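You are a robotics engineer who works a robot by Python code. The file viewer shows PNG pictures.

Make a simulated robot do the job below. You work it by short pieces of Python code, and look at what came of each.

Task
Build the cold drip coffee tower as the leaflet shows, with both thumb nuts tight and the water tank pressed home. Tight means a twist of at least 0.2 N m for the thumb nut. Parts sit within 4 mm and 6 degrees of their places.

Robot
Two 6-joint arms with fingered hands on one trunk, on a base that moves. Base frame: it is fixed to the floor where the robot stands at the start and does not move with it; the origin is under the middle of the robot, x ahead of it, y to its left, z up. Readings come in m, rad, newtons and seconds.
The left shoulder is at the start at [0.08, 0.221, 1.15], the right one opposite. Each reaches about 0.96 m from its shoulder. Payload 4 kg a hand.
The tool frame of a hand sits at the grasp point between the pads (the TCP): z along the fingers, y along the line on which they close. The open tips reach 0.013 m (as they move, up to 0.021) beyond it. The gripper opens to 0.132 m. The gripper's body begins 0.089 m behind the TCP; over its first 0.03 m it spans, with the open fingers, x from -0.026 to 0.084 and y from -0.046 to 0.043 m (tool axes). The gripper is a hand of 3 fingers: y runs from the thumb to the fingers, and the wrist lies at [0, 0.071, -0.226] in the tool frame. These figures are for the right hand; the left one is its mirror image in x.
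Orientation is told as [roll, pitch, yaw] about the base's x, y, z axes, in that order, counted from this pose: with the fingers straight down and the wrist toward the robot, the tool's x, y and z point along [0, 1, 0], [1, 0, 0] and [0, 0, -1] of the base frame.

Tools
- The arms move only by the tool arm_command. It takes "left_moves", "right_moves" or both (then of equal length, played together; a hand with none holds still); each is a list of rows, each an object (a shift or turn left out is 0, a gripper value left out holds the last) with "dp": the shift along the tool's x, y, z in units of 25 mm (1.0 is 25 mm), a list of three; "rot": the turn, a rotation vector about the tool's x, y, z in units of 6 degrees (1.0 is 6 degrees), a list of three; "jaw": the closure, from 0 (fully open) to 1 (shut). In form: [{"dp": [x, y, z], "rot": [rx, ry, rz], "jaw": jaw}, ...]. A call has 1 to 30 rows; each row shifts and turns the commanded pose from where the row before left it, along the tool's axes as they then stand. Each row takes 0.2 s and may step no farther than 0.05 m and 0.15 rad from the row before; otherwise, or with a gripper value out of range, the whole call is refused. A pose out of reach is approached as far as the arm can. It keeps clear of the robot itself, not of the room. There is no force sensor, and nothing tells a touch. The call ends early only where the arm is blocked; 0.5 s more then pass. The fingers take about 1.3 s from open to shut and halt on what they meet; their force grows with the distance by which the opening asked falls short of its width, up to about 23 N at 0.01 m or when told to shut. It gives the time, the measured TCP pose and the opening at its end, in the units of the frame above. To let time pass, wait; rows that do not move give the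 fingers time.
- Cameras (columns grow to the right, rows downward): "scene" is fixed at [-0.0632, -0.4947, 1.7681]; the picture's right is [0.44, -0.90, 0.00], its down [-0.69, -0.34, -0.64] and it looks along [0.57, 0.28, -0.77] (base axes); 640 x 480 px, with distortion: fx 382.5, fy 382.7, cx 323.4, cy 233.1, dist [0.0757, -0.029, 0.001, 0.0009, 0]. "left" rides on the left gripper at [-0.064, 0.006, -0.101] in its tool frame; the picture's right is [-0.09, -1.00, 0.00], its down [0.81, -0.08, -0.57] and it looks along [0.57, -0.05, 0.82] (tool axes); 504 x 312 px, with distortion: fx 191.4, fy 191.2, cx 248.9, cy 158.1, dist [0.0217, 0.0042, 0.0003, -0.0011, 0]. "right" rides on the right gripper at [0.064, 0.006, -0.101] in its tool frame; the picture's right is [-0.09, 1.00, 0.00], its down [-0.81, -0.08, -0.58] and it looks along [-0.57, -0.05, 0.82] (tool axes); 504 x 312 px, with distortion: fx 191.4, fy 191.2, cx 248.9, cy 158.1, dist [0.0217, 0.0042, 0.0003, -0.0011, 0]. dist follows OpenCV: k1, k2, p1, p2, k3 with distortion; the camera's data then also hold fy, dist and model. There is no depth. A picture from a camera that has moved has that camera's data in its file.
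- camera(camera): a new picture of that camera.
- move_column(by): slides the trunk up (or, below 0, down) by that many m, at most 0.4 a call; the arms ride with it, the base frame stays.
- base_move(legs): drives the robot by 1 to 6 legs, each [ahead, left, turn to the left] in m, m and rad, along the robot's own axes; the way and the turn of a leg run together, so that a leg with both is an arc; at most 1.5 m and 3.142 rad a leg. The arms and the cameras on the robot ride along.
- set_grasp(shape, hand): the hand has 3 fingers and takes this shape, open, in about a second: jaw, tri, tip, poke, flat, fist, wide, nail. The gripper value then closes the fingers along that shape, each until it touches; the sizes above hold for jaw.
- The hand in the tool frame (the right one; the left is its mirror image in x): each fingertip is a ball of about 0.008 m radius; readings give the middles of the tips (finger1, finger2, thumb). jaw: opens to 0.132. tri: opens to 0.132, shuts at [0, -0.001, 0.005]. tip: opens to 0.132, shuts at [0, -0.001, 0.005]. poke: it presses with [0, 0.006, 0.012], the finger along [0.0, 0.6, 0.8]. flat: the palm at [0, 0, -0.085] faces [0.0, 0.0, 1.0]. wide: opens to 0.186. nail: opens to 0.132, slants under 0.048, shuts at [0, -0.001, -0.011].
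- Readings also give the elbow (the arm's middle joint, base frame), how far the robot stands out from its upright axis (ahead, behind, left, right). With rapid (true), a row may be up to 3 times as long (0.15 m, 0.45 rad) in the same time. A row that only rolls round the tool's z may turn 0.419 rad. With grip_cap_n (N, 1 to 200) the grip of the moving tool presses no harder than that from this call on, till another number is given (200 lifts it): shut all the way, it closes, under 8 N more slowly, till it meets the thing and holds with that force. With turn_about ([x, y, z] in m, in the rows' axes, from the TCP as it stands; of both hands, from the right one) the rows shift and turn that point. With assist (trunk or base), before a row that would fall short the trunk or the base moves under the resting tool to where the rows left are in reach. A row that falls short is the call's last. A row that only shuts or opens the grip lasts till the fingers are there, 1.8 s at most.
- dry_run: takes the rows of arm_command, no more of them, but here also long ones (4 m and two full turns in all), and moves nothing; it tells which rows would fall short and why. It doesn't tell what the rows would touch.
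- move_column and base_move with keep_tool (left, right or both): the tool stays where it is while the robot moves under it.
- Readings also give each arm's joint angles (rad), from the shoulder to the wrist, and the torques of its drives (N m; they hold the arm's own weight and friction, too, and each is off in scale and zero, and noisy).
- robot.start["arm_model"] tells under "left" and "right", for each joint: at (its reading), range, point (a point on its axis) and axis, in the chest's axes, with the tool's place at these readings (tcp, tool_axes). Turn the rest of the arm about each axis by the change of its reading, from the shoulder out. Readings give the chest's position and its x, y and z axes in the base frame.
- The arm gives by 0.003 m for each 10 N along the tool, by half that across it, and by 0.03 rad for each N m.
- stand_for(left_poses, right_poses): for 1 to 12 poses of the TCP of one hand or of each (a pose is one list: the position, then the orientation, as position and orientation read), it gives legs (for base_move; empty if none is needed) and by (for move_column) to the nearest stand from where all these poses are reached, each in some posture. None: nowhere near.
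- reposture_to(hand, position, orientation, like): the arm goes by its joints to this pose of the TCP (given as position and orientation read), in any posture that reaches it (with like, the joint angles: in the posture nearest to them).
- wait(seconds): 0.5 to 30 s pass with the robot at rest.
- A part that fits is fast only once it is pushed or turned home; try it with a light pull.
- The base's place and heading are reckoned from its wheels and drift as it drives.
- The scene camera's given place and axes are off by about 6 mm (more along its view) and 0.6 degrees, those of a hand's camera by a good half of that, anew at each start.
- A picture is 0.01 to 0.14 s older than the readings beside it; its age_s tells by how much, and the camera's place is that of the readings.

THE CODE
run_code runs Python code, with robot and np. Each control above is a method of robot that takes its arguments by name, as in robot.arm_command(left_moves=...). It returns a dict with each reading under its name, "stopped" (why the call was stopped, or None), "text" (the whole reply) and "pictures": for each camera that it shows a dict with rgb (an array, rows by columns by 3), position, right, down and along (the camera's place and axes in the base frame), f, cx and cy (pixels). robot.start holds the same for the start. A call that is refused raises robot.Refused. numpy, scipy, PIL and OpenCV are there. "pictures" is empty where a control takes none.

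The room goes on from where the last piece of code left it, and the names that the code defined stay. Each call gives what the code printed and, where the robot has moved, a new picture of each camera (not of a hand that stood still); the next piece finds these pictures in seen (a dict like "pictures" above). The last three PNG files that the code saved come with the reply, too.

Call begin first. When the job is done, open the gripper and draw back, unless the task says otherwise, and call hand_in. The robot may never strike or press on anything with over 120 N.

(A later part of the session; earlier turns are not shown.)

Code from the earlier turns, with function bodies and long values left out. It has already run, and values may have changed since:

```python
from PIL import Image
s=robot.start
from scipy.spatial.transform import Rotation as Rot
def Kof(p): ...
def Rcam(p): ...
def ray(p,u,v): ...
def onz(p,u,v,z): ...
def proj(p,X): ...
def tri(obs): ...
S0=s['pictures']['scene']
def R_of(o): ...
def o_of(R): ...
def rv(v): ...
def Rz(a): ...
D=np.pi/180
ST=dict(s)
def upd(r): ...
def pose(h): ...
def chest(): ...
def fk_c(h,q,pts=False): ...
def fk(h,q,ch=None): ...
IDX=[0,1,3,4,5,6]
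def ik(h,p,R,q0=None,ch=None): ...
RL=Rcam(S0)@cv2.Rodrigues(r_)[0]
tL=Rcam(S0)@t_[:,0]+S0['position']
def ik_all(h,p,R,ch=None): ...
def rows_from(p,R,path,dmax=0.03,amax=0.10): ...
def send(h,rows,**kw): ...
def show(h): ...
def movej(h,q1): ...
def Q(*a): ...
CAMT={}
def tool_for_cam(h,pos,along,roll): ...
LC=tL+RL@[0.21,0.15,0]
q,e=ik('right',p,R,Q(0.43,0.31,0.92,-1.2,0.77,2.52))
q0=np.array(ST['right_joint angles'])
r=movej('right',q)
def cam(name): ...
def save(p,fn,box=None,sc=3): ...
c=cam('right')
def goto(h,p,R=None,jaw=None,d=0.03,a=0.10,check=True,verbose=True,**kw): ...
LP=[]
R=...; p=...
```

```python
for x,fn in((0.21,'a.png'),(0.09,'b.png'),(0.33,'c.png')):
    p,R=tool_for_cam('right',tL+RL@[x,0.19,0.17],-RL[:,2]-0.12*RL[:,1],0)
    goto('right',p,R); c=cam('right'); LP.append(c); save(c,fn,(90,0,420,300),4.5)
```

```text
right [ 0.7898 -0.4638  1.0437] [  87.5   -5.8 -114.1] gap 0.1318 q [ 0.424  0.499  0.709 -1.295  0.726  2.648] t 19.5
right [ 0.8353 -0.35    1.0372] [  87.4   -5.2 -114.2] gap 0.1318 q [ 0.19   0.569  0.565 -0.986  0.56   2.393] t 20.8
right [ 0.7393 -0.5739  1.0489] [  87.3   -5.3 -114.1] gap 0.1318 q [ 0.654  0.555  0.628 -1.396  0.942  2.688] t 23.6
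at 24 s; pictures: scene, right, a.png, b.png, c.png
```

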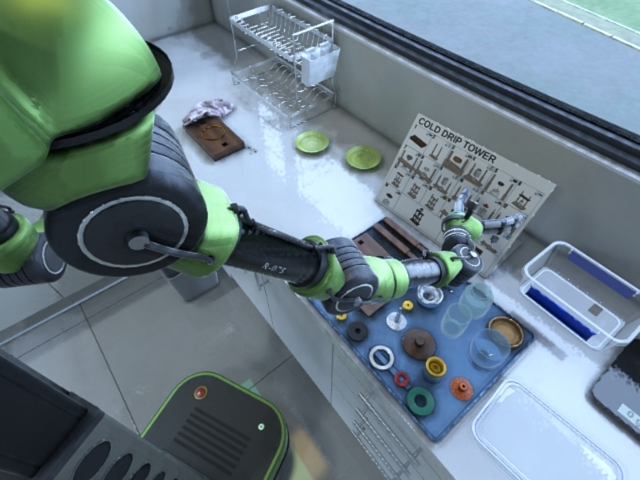

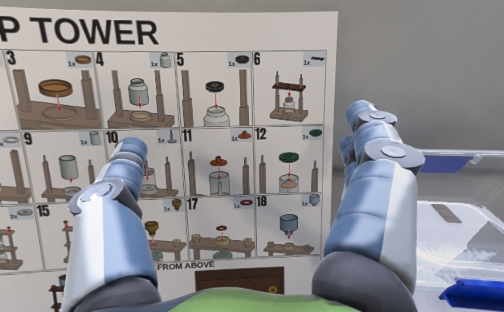

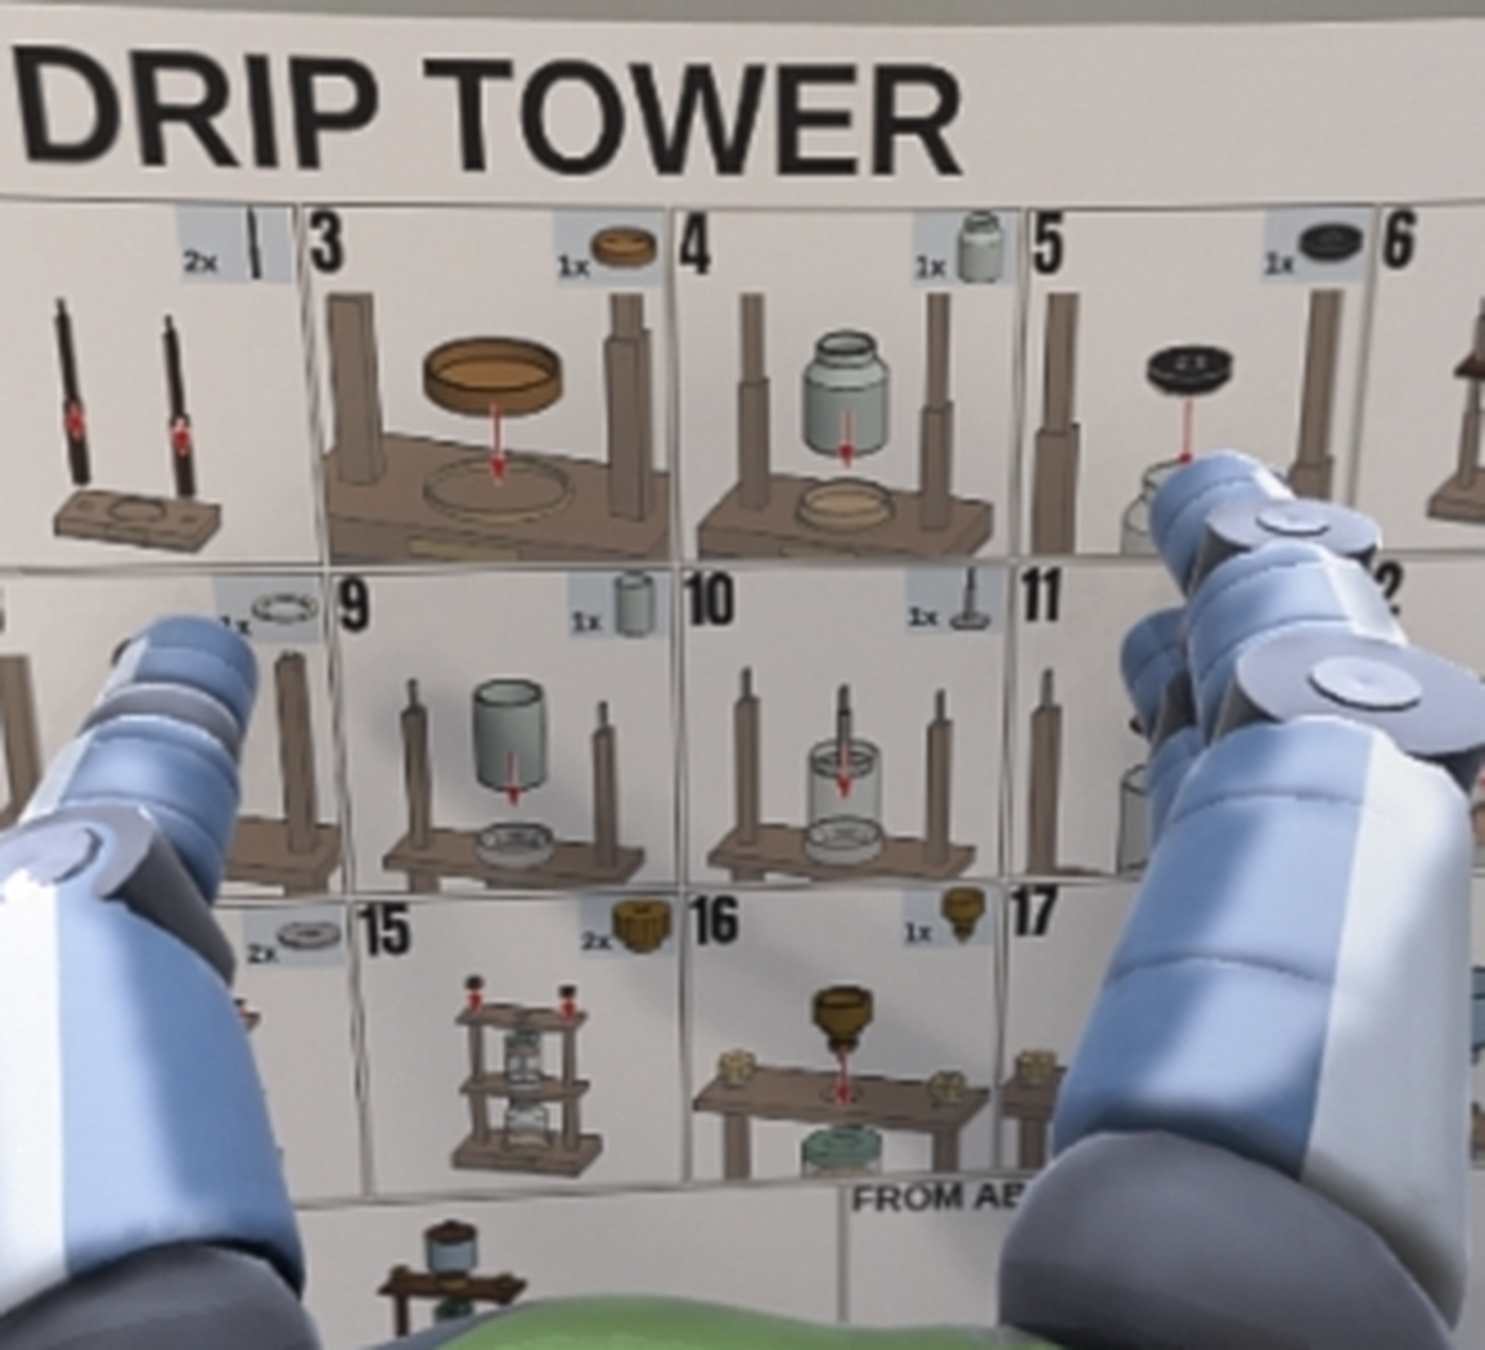

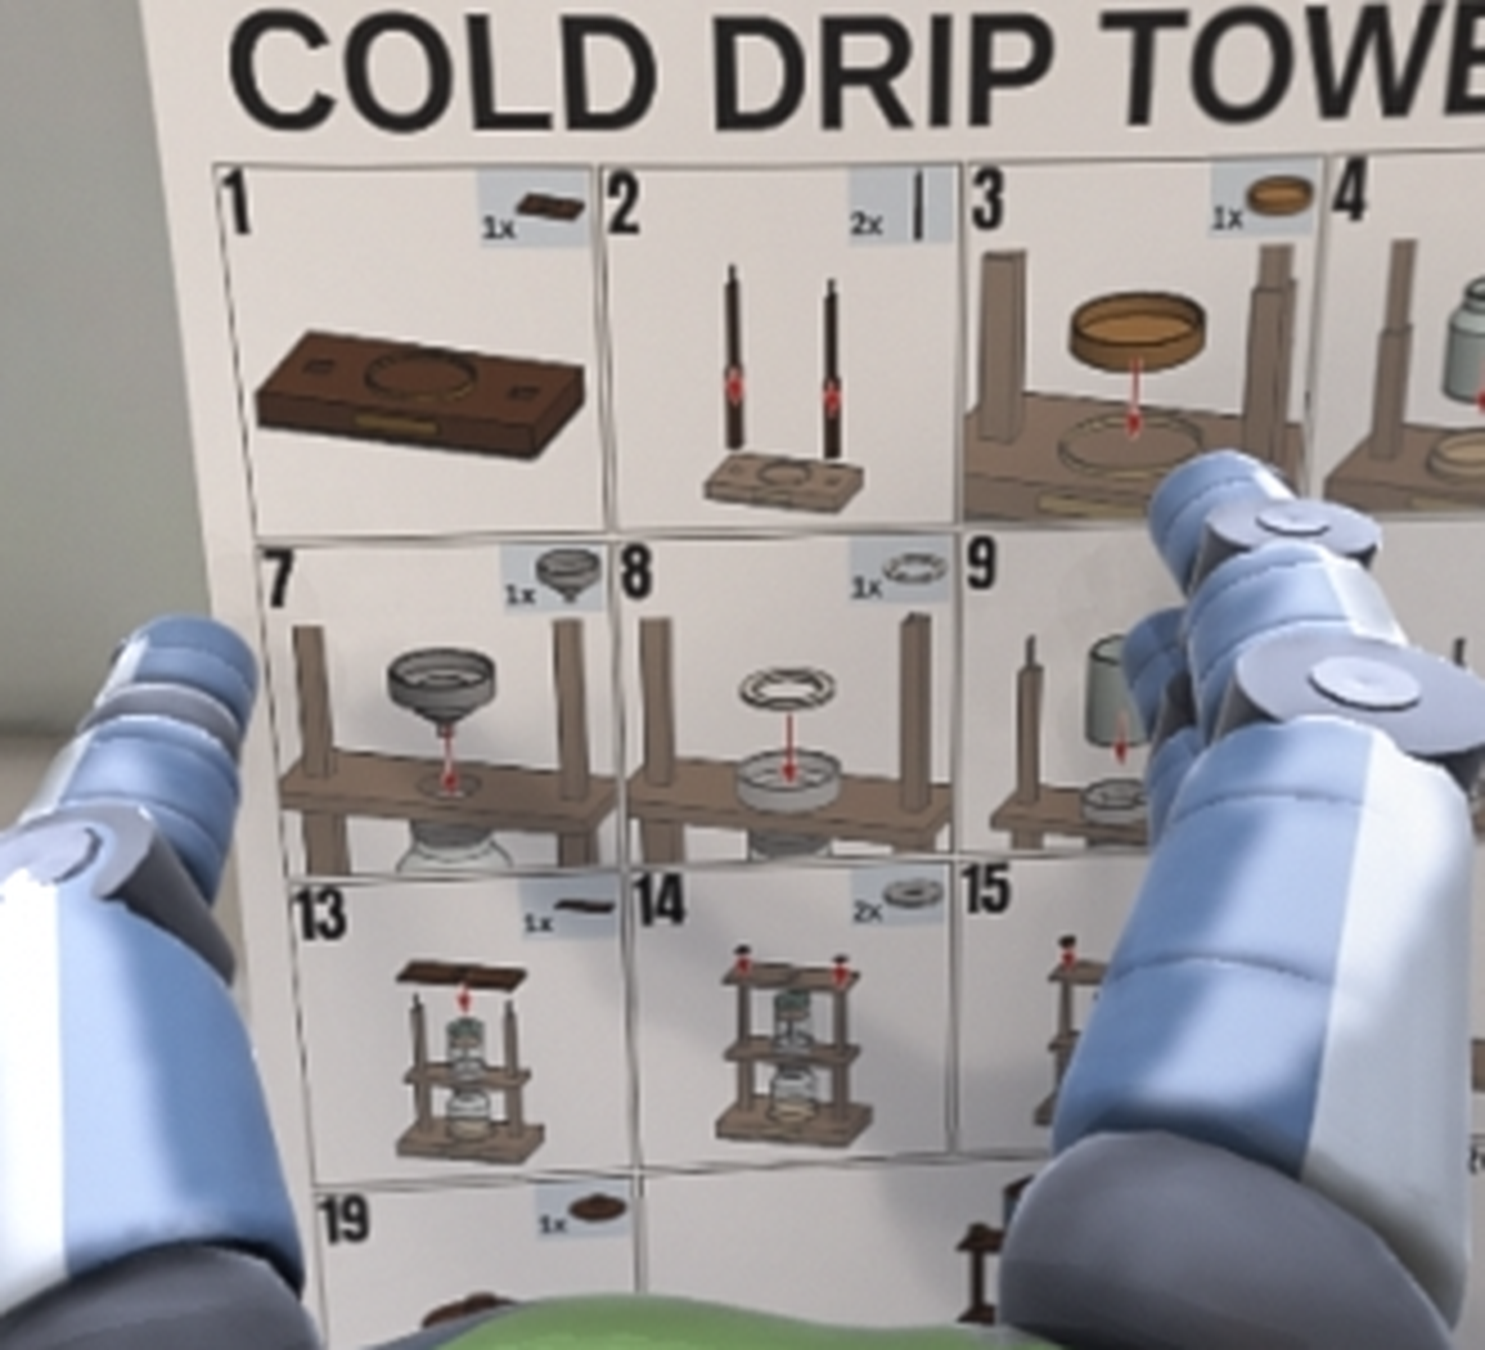

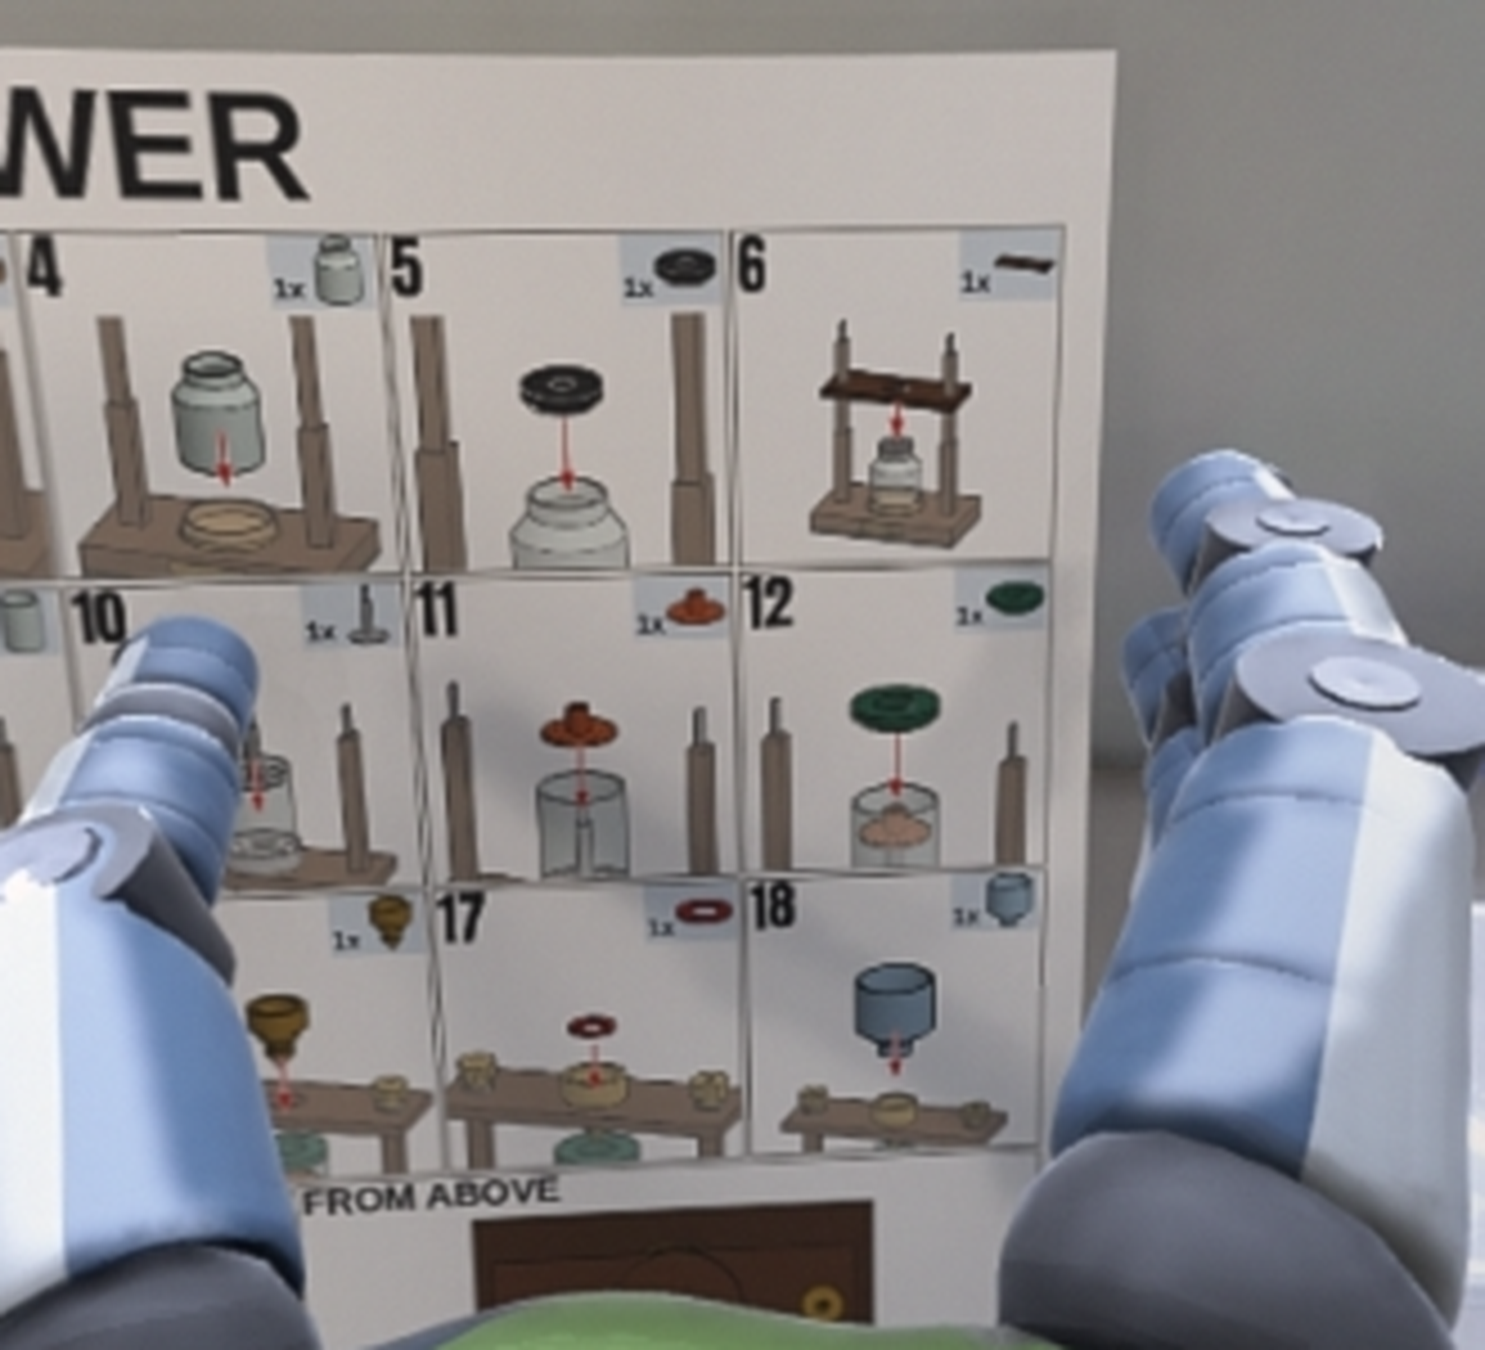

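```python
for x,fn in((0.30,'a.png'),(0.10,'b.png')):
    p,R=tool_for_cam('right',tL+RL@[x,0.14,0.175],-RL[:,2]-0.40*RL[:,1],0)
    print(p,(p-tL)@RL,p+R@[0,0.071,-0.226])
    goto('right',p,R); c=cam('right'); LP.append(c); save(c,fn,(90,40,420,280),4.5)
```

```text
[ 0.7037 -0.527   0.9827] [0.301  0.0997 0.0617] [ 0.4804 -0.4996  1.0568]
Traceback (most recent call last):
  File "code10", line 5, in <module>
    goto('right',p,R); c=cam('right'); LP.append(c); save(c,fn,(90,40,420,280),4.5)
    ~~~~^^^^^^^^^^^^^
  File "code8", line 12, in goto
    if e>2e-3: raise Exception(f'IK fail at {i}/{n} e={e:.4f} q={q}')
               ^^^^^^^^^^^^^^^^^^^^^^^^^^^^^^^^^^^^^^^^^^^^^^^^^^^^^^
Exception: IK fail at 2/2 e=0.0116 q=[ 0.6093  0.4075  0.      0.8001 -1.617   0.8564  3.002 ]
at 24 s; pictures: none, as the robot has not moved
```

```python
for x,fn in((0.28,'a.png'),(0.10,'b.png')):
    p,R=tool_for_cam('right',tL+RL@[x,0.16,0.18],-RL[:,2]-0.42*RL[:,1],22*D)
    print(p,(p-tL)@RL,p+R@[0,0.071,-0.226],p+R@[0,0.075,0],p+R@[0,-0.075,0])
    goto('right',p,R); c=cam('right'); LP.append(c); save(c,fn,(90,40,420,290),4.5)
```

```text
[ 0.7146 -0.5112  1.0002] [0.2827 0.1171 0.0677] [ 0.5021 -0.4312  1.0676] [ 0.6654 -0.5669  0.99  ] [ 0.7638 -0.4556  1.0104]
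Traceback (most recent call last):
  File "code11", line 5, in <module>
    goto('right',p,R); c=cam('right'); LP.append(c); save(c,fn,(90,40,420,290),4.5)
    ~~~~^^^^^^^^^^^^^
  File "code8", line 12, in goto
    if e>2e-3: raise Exception(f'IK fail at {i}/{n} e={e:.4f} q={q}')
               ^^^^^^^^^^^^^^^^^^^^^^^^^^^^^^^^^^^^^^^^^^^^^^^^^^^^^^
Exception: IK fail at 2/3 e=0.0071 q=[ 0.5246  0.3738  0.      0.8967 -1.367   0.6371  3.002 ]
at 24 s; pictures: none, as the robot has not moved
```

```python
for x,fn in((0.28,'a.png'),(0.10,'b.png')):
    p,R=tool_for_cam('right',tL+RL@[x,0.16,0.18],-RL[:,2]-0.42*RL[:,1],-22*D)
    print(p,(p-tL)@RL,p+R@[0,0.071,-0.226],p+R@[0,0.075,0],p+R@[0,-0.075,0],ik('right',p,R))
    goto('right',p,R); c=cam('right'); LP.append(c); save(c,fn,(90,40,420,290),4.5)
```

```text
[ 0.7165 -0.5082  1.0005] [0.2792 0.1178 0.0674] [ 0.5025 -0.5308  1.0994] [ 0.7098 -0.5793  1.0236] [ 0.7233 -0.4372  0.9775] (array([ 0.6405,  0.4892,  0.    ,  0.8022, -1.9472,  1.1115,  3.002 ]), np.float64(0.013193196892642027))
Traceback (most recent call last):
  File "code12", line 5, in <module>
    goto('right',p,R); c=cam('right'); LP.append(c); save(c,fn,(90,40,420,290),4.5)
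    ~~~~^^^^^^^^^^^^^
  File "code8", line 12, in goto
    if e>2e-3: raise Exception(f'IK fail at {i}/{n} e={e:.4f} q={q}')
               ^^^^^^^^^^^^^^^^^^^^^^^^^^^^^^^^^^^^^^^^^^^^^^^^^^^^^^
Exception: IK fail at 3/3 e=0.0132 q=[ 0.6405  0.4892  0.      0.8022 -1.9472  1.1115  3.002 ]
at 24 s; pictures: none, as the robot has not moved
```

```python
p,R=tool_for_cam('right',tL+RL@[0.25,0.26,0.30],-RL[:,2]+0.1*RL[:,1],0)
print(p); goto('right',p,R)
Rw=R_of([0,0,80*D]); pw=np.array([0.58,-0.40,1.14])
q,e=ik('right',pw,Rw,Q(0.19,0.5,1.0,-0.8,-1.41,-1.24)); print(q,e)
Rw=R_of([0,0,100*D])
q,e=ik('right',pw,Rw,Q(0.19,0.5,1.0,-0.8,-1.41,-1.24)); print(q,e)
```

```text
[ 0.7149 -0.4708  1.1942]
right [ 0.7165 -0.4706  1.1968] [ 100.2   -5.4 -115. ] gap 0.1318 q [ 0.506  0.208  1.454 -1.557  0.778  3.007] t 25.4
[ 0.2096  0.5018  0.      1.6198 -0.7695 -1.9629 -1.9711] 3.596784039697643e-07
[ 0.2198  0.4445  0.      1.7154 -0.6549 -1.7933 -2.2366] 3.335668589717478e-08
at 25 s; pictures: scene, right
```

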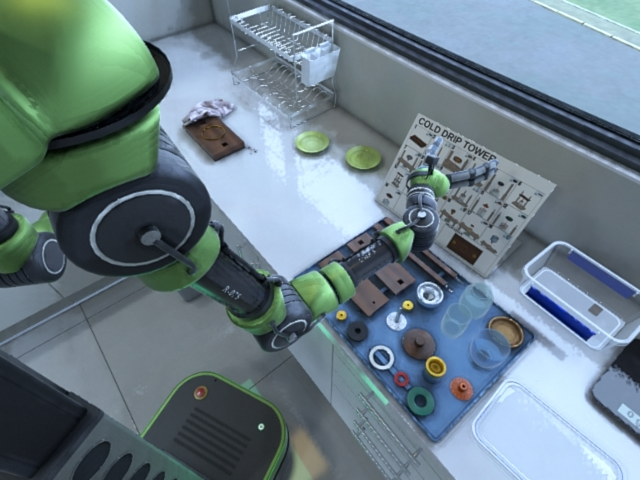

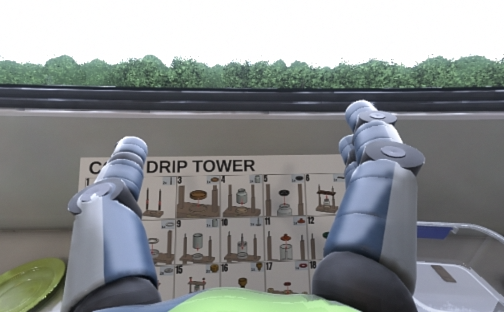

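```python
qa=Q(0.2,-0.1,1.8,-1.2,0.5,2.5); print(fk('right',qa))
movej('right',qa)
Rw=R_of([-10*D,0,100*D]); pw=np.array([0.56,-0.36,1.18])
q,e=ik('right',pw,Rw,Q(0.19,0.5,1.0,-0.8,-1.41,-1.24)); print(q,e,Rw[:,2])
```

```text
(array([ 0.632 , -0.3146,  1.2532]), array([[-0.3584, -0.4673,  0.8082],
       [ 0.2752, -0.8801, -0.3868],
       [ 0.8921,  0.0838,  0.4441]]), array([[ 0.0787, -0.2213,  1.6326],
       [ 0.0788, -0.2213,  1.529 ],
       [ 0.0679, -0.219 ,  1.4171],
       [ 0.0794, -0.2212,  1.1521],
       [ 0.1906, -0.2437,  1.1287],
       [ 0.4166, -0.2895,  1.1589],
       [ 0.481 , -0.2707,  1.1789]]))
right [ 0.6351 -0.315   1.2514] [ 116.    -5.  -117.8] gap 0.1318 q [ 0.206 -0.101  1.798 -1.204  0.508  2.508] t 28.4
[ 0.1763  0.3514  0.      1.9883 -0.6199 -1.8514 -2.1863] 6.46390967713579e-11 [ 0.171   0.0302 -0.9848]
at 28 s; pictures: scene, right
```

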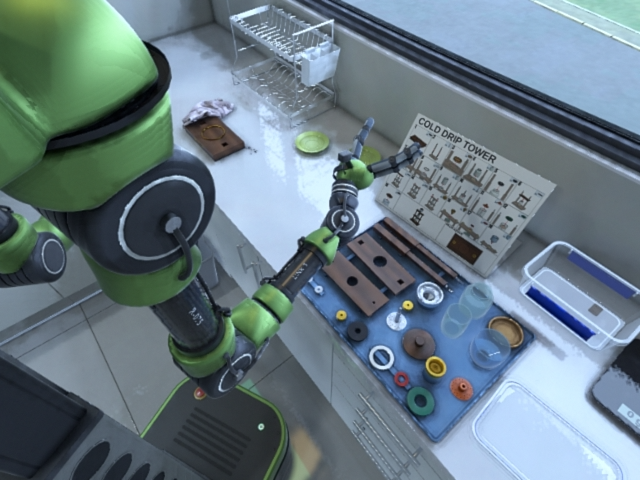

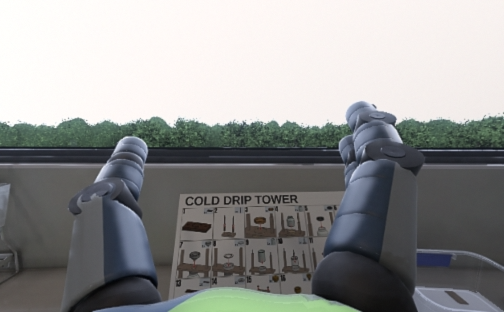

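```python
def repost(h,p,R,like):
    q,e=ik(h,p,R,like); assert e<1e-3,(q,e)
    r=upd(robot.reposture_to(hand=h,position=list(map(float,p)),orientation=o_of(R).tolist(),like=q.tolist())); print(r['stopped']); show(h)
repost('right',pw,Rw,q)
c=cam('right'); save(c,'a.png')
```

```text
None
right [ 0.5602 -0.3594  1.181 ] [-10.   -0.1 100. ] gap 0.1318 q [ 0.178  0.347  2.004 -0.618 -1.859 -2.192] t 34.0
at 34 s; pictures: scene, right, a.png
```

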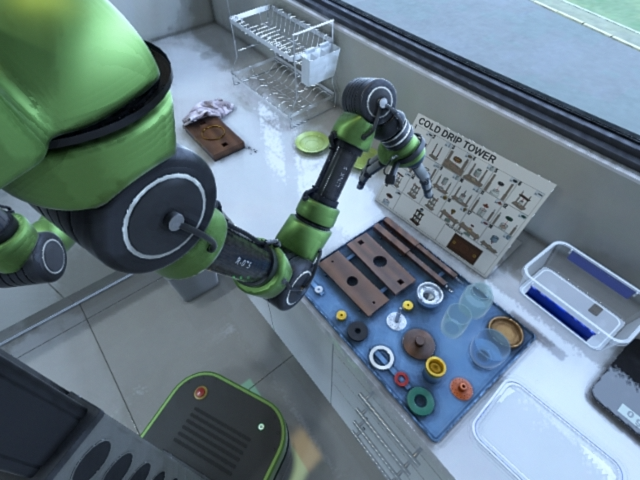

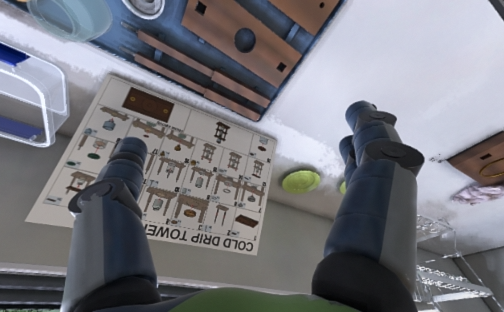

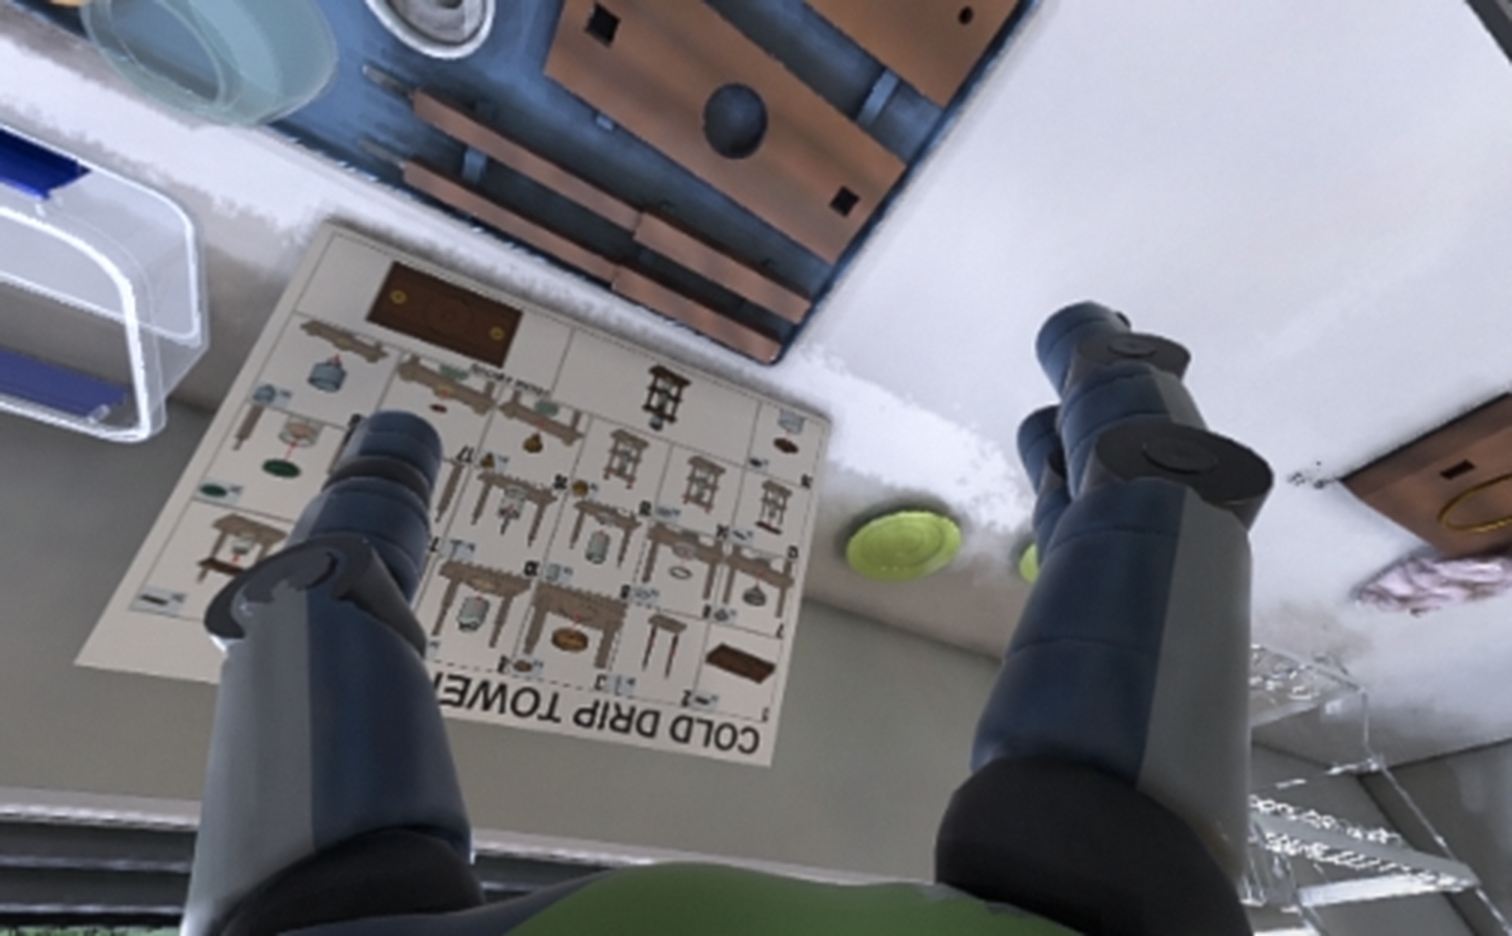

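```python
goto('right',[0.70,-0.345,0.97],R_of([0,-10*D,68*D]))
c=cam('right'); LP.append(c); save(c['rgb'][::-1,::-1],'a.png',None,3.2)
goto('right',[0.655,-0.46,0.99],R_of([0,-10*D,68*D]))
c=cam('right'); LP.append(c); save(c['rgb'][::-1,::-1],'b.png',None,3.2)
```

```text
right [ 0.701  -0.3462  0.9697] [ 0.1 -9.9 68.2] gap 0.1318 q [ 0.15   0.876  0.469 -0.511 -1.485 -1.258] t 37.2
right [ 0.6546 -0.4611  0.99  ] [  0.1 -10.   67.6] gap 0.1318 q [ 0.347  0.737  0.792 -0.524 -1.555 -1.511] t 39.4
at 39 s; pictures: scene, right, a.png, b.png
```

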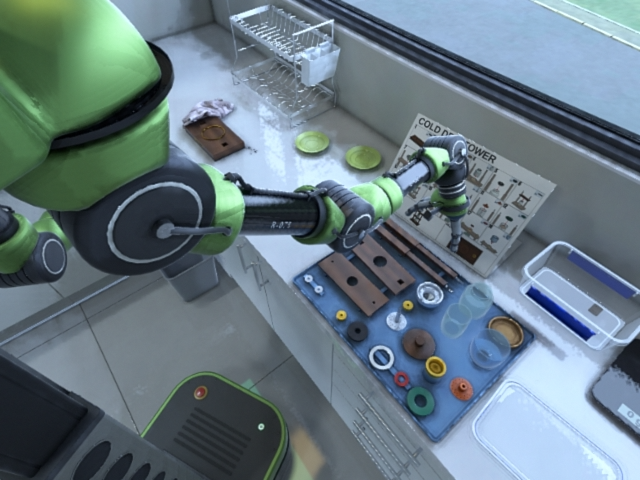

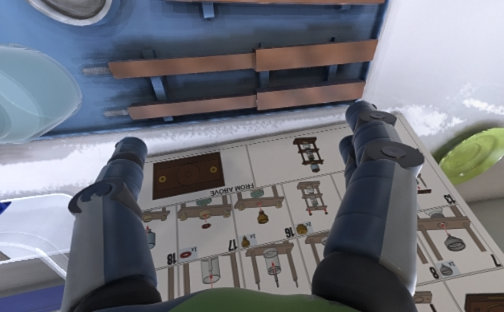

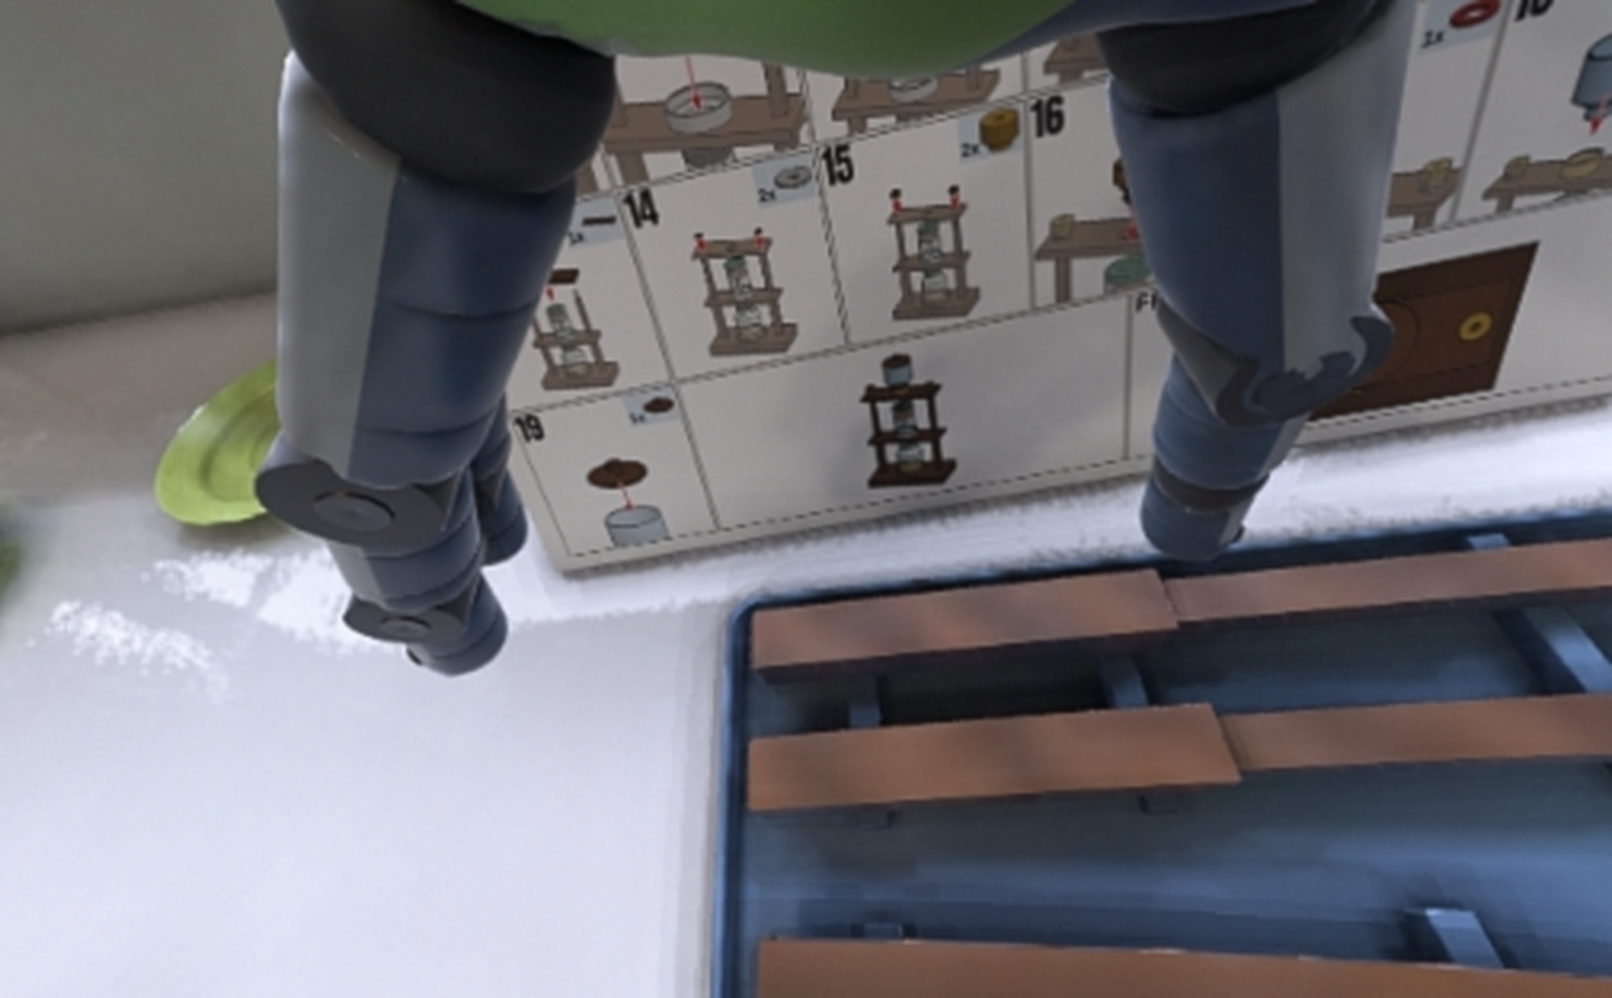

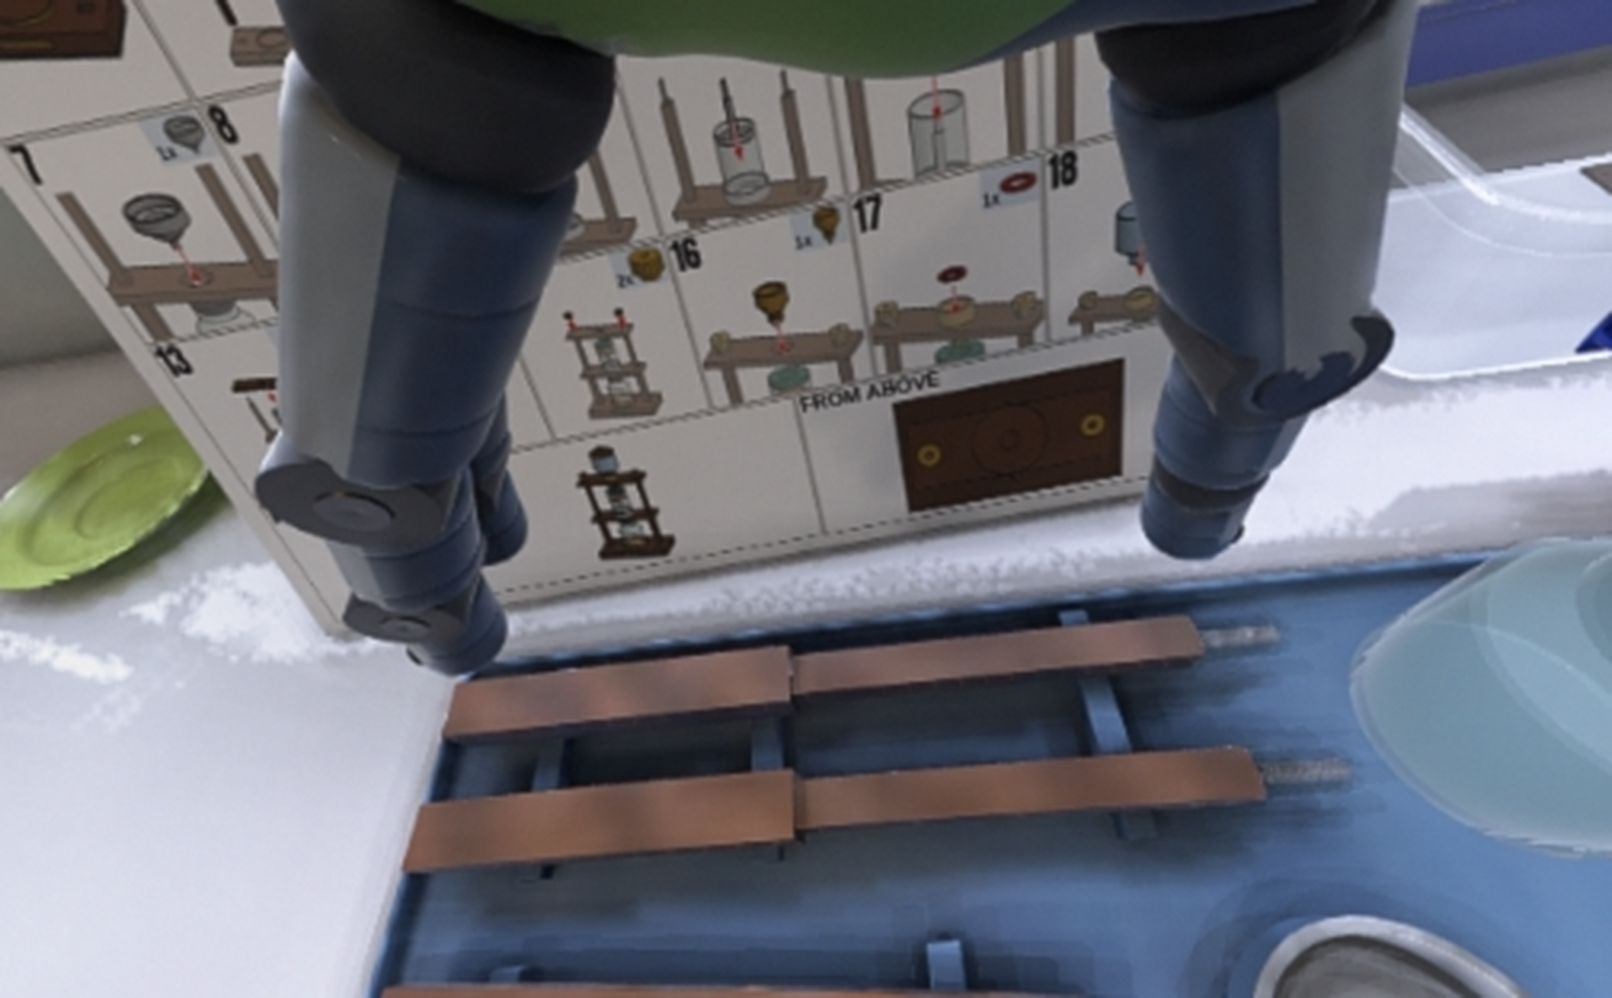

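```python
TV=[]
def snap(h,lst=None):
    c=cam(h); c['tcp']=pose(h); c['hand']=h
    if lst is not None: lst.append(c)
    return c
for p,o in(([0.52,-0.33,1.02],[0,12,70]),([0.47,-0.50,1.03],[0,15,68]),([0.38,-0.58,1.03],[0,18,75])):
    goto('right',p,R_of(np.array(o)*D)); snap('right',TV)
for c,fn in zip(TV,'abc'): save(c['rgb'][::-1,::-1],fn+'.png',None,3)
```

```text
right [ 0.5172 -0.327   1.0201] [-0.1 11.9 70. ] gap 0.1318 q [-0.003  0.262  1.562 -0.948 -2.    -1.559] t 41.3
right [ 0.4695 -0.5017  1.0286] [-0.2 15.  68. ] gap 0.1318 q [ 0.358  0.236  1.604 -0.979 -1.742 -1.775] t 43.2
right [ 0.3834 -0.5806  1.0307] [ 0.1 18.2 75.1] gap 0.1318 q [ 0.592  0.082  1.787 -0.942 -1.464 -2.002] t 44.6
at 45 s; pictures: scene, right, a.png, b.png, c.png
```

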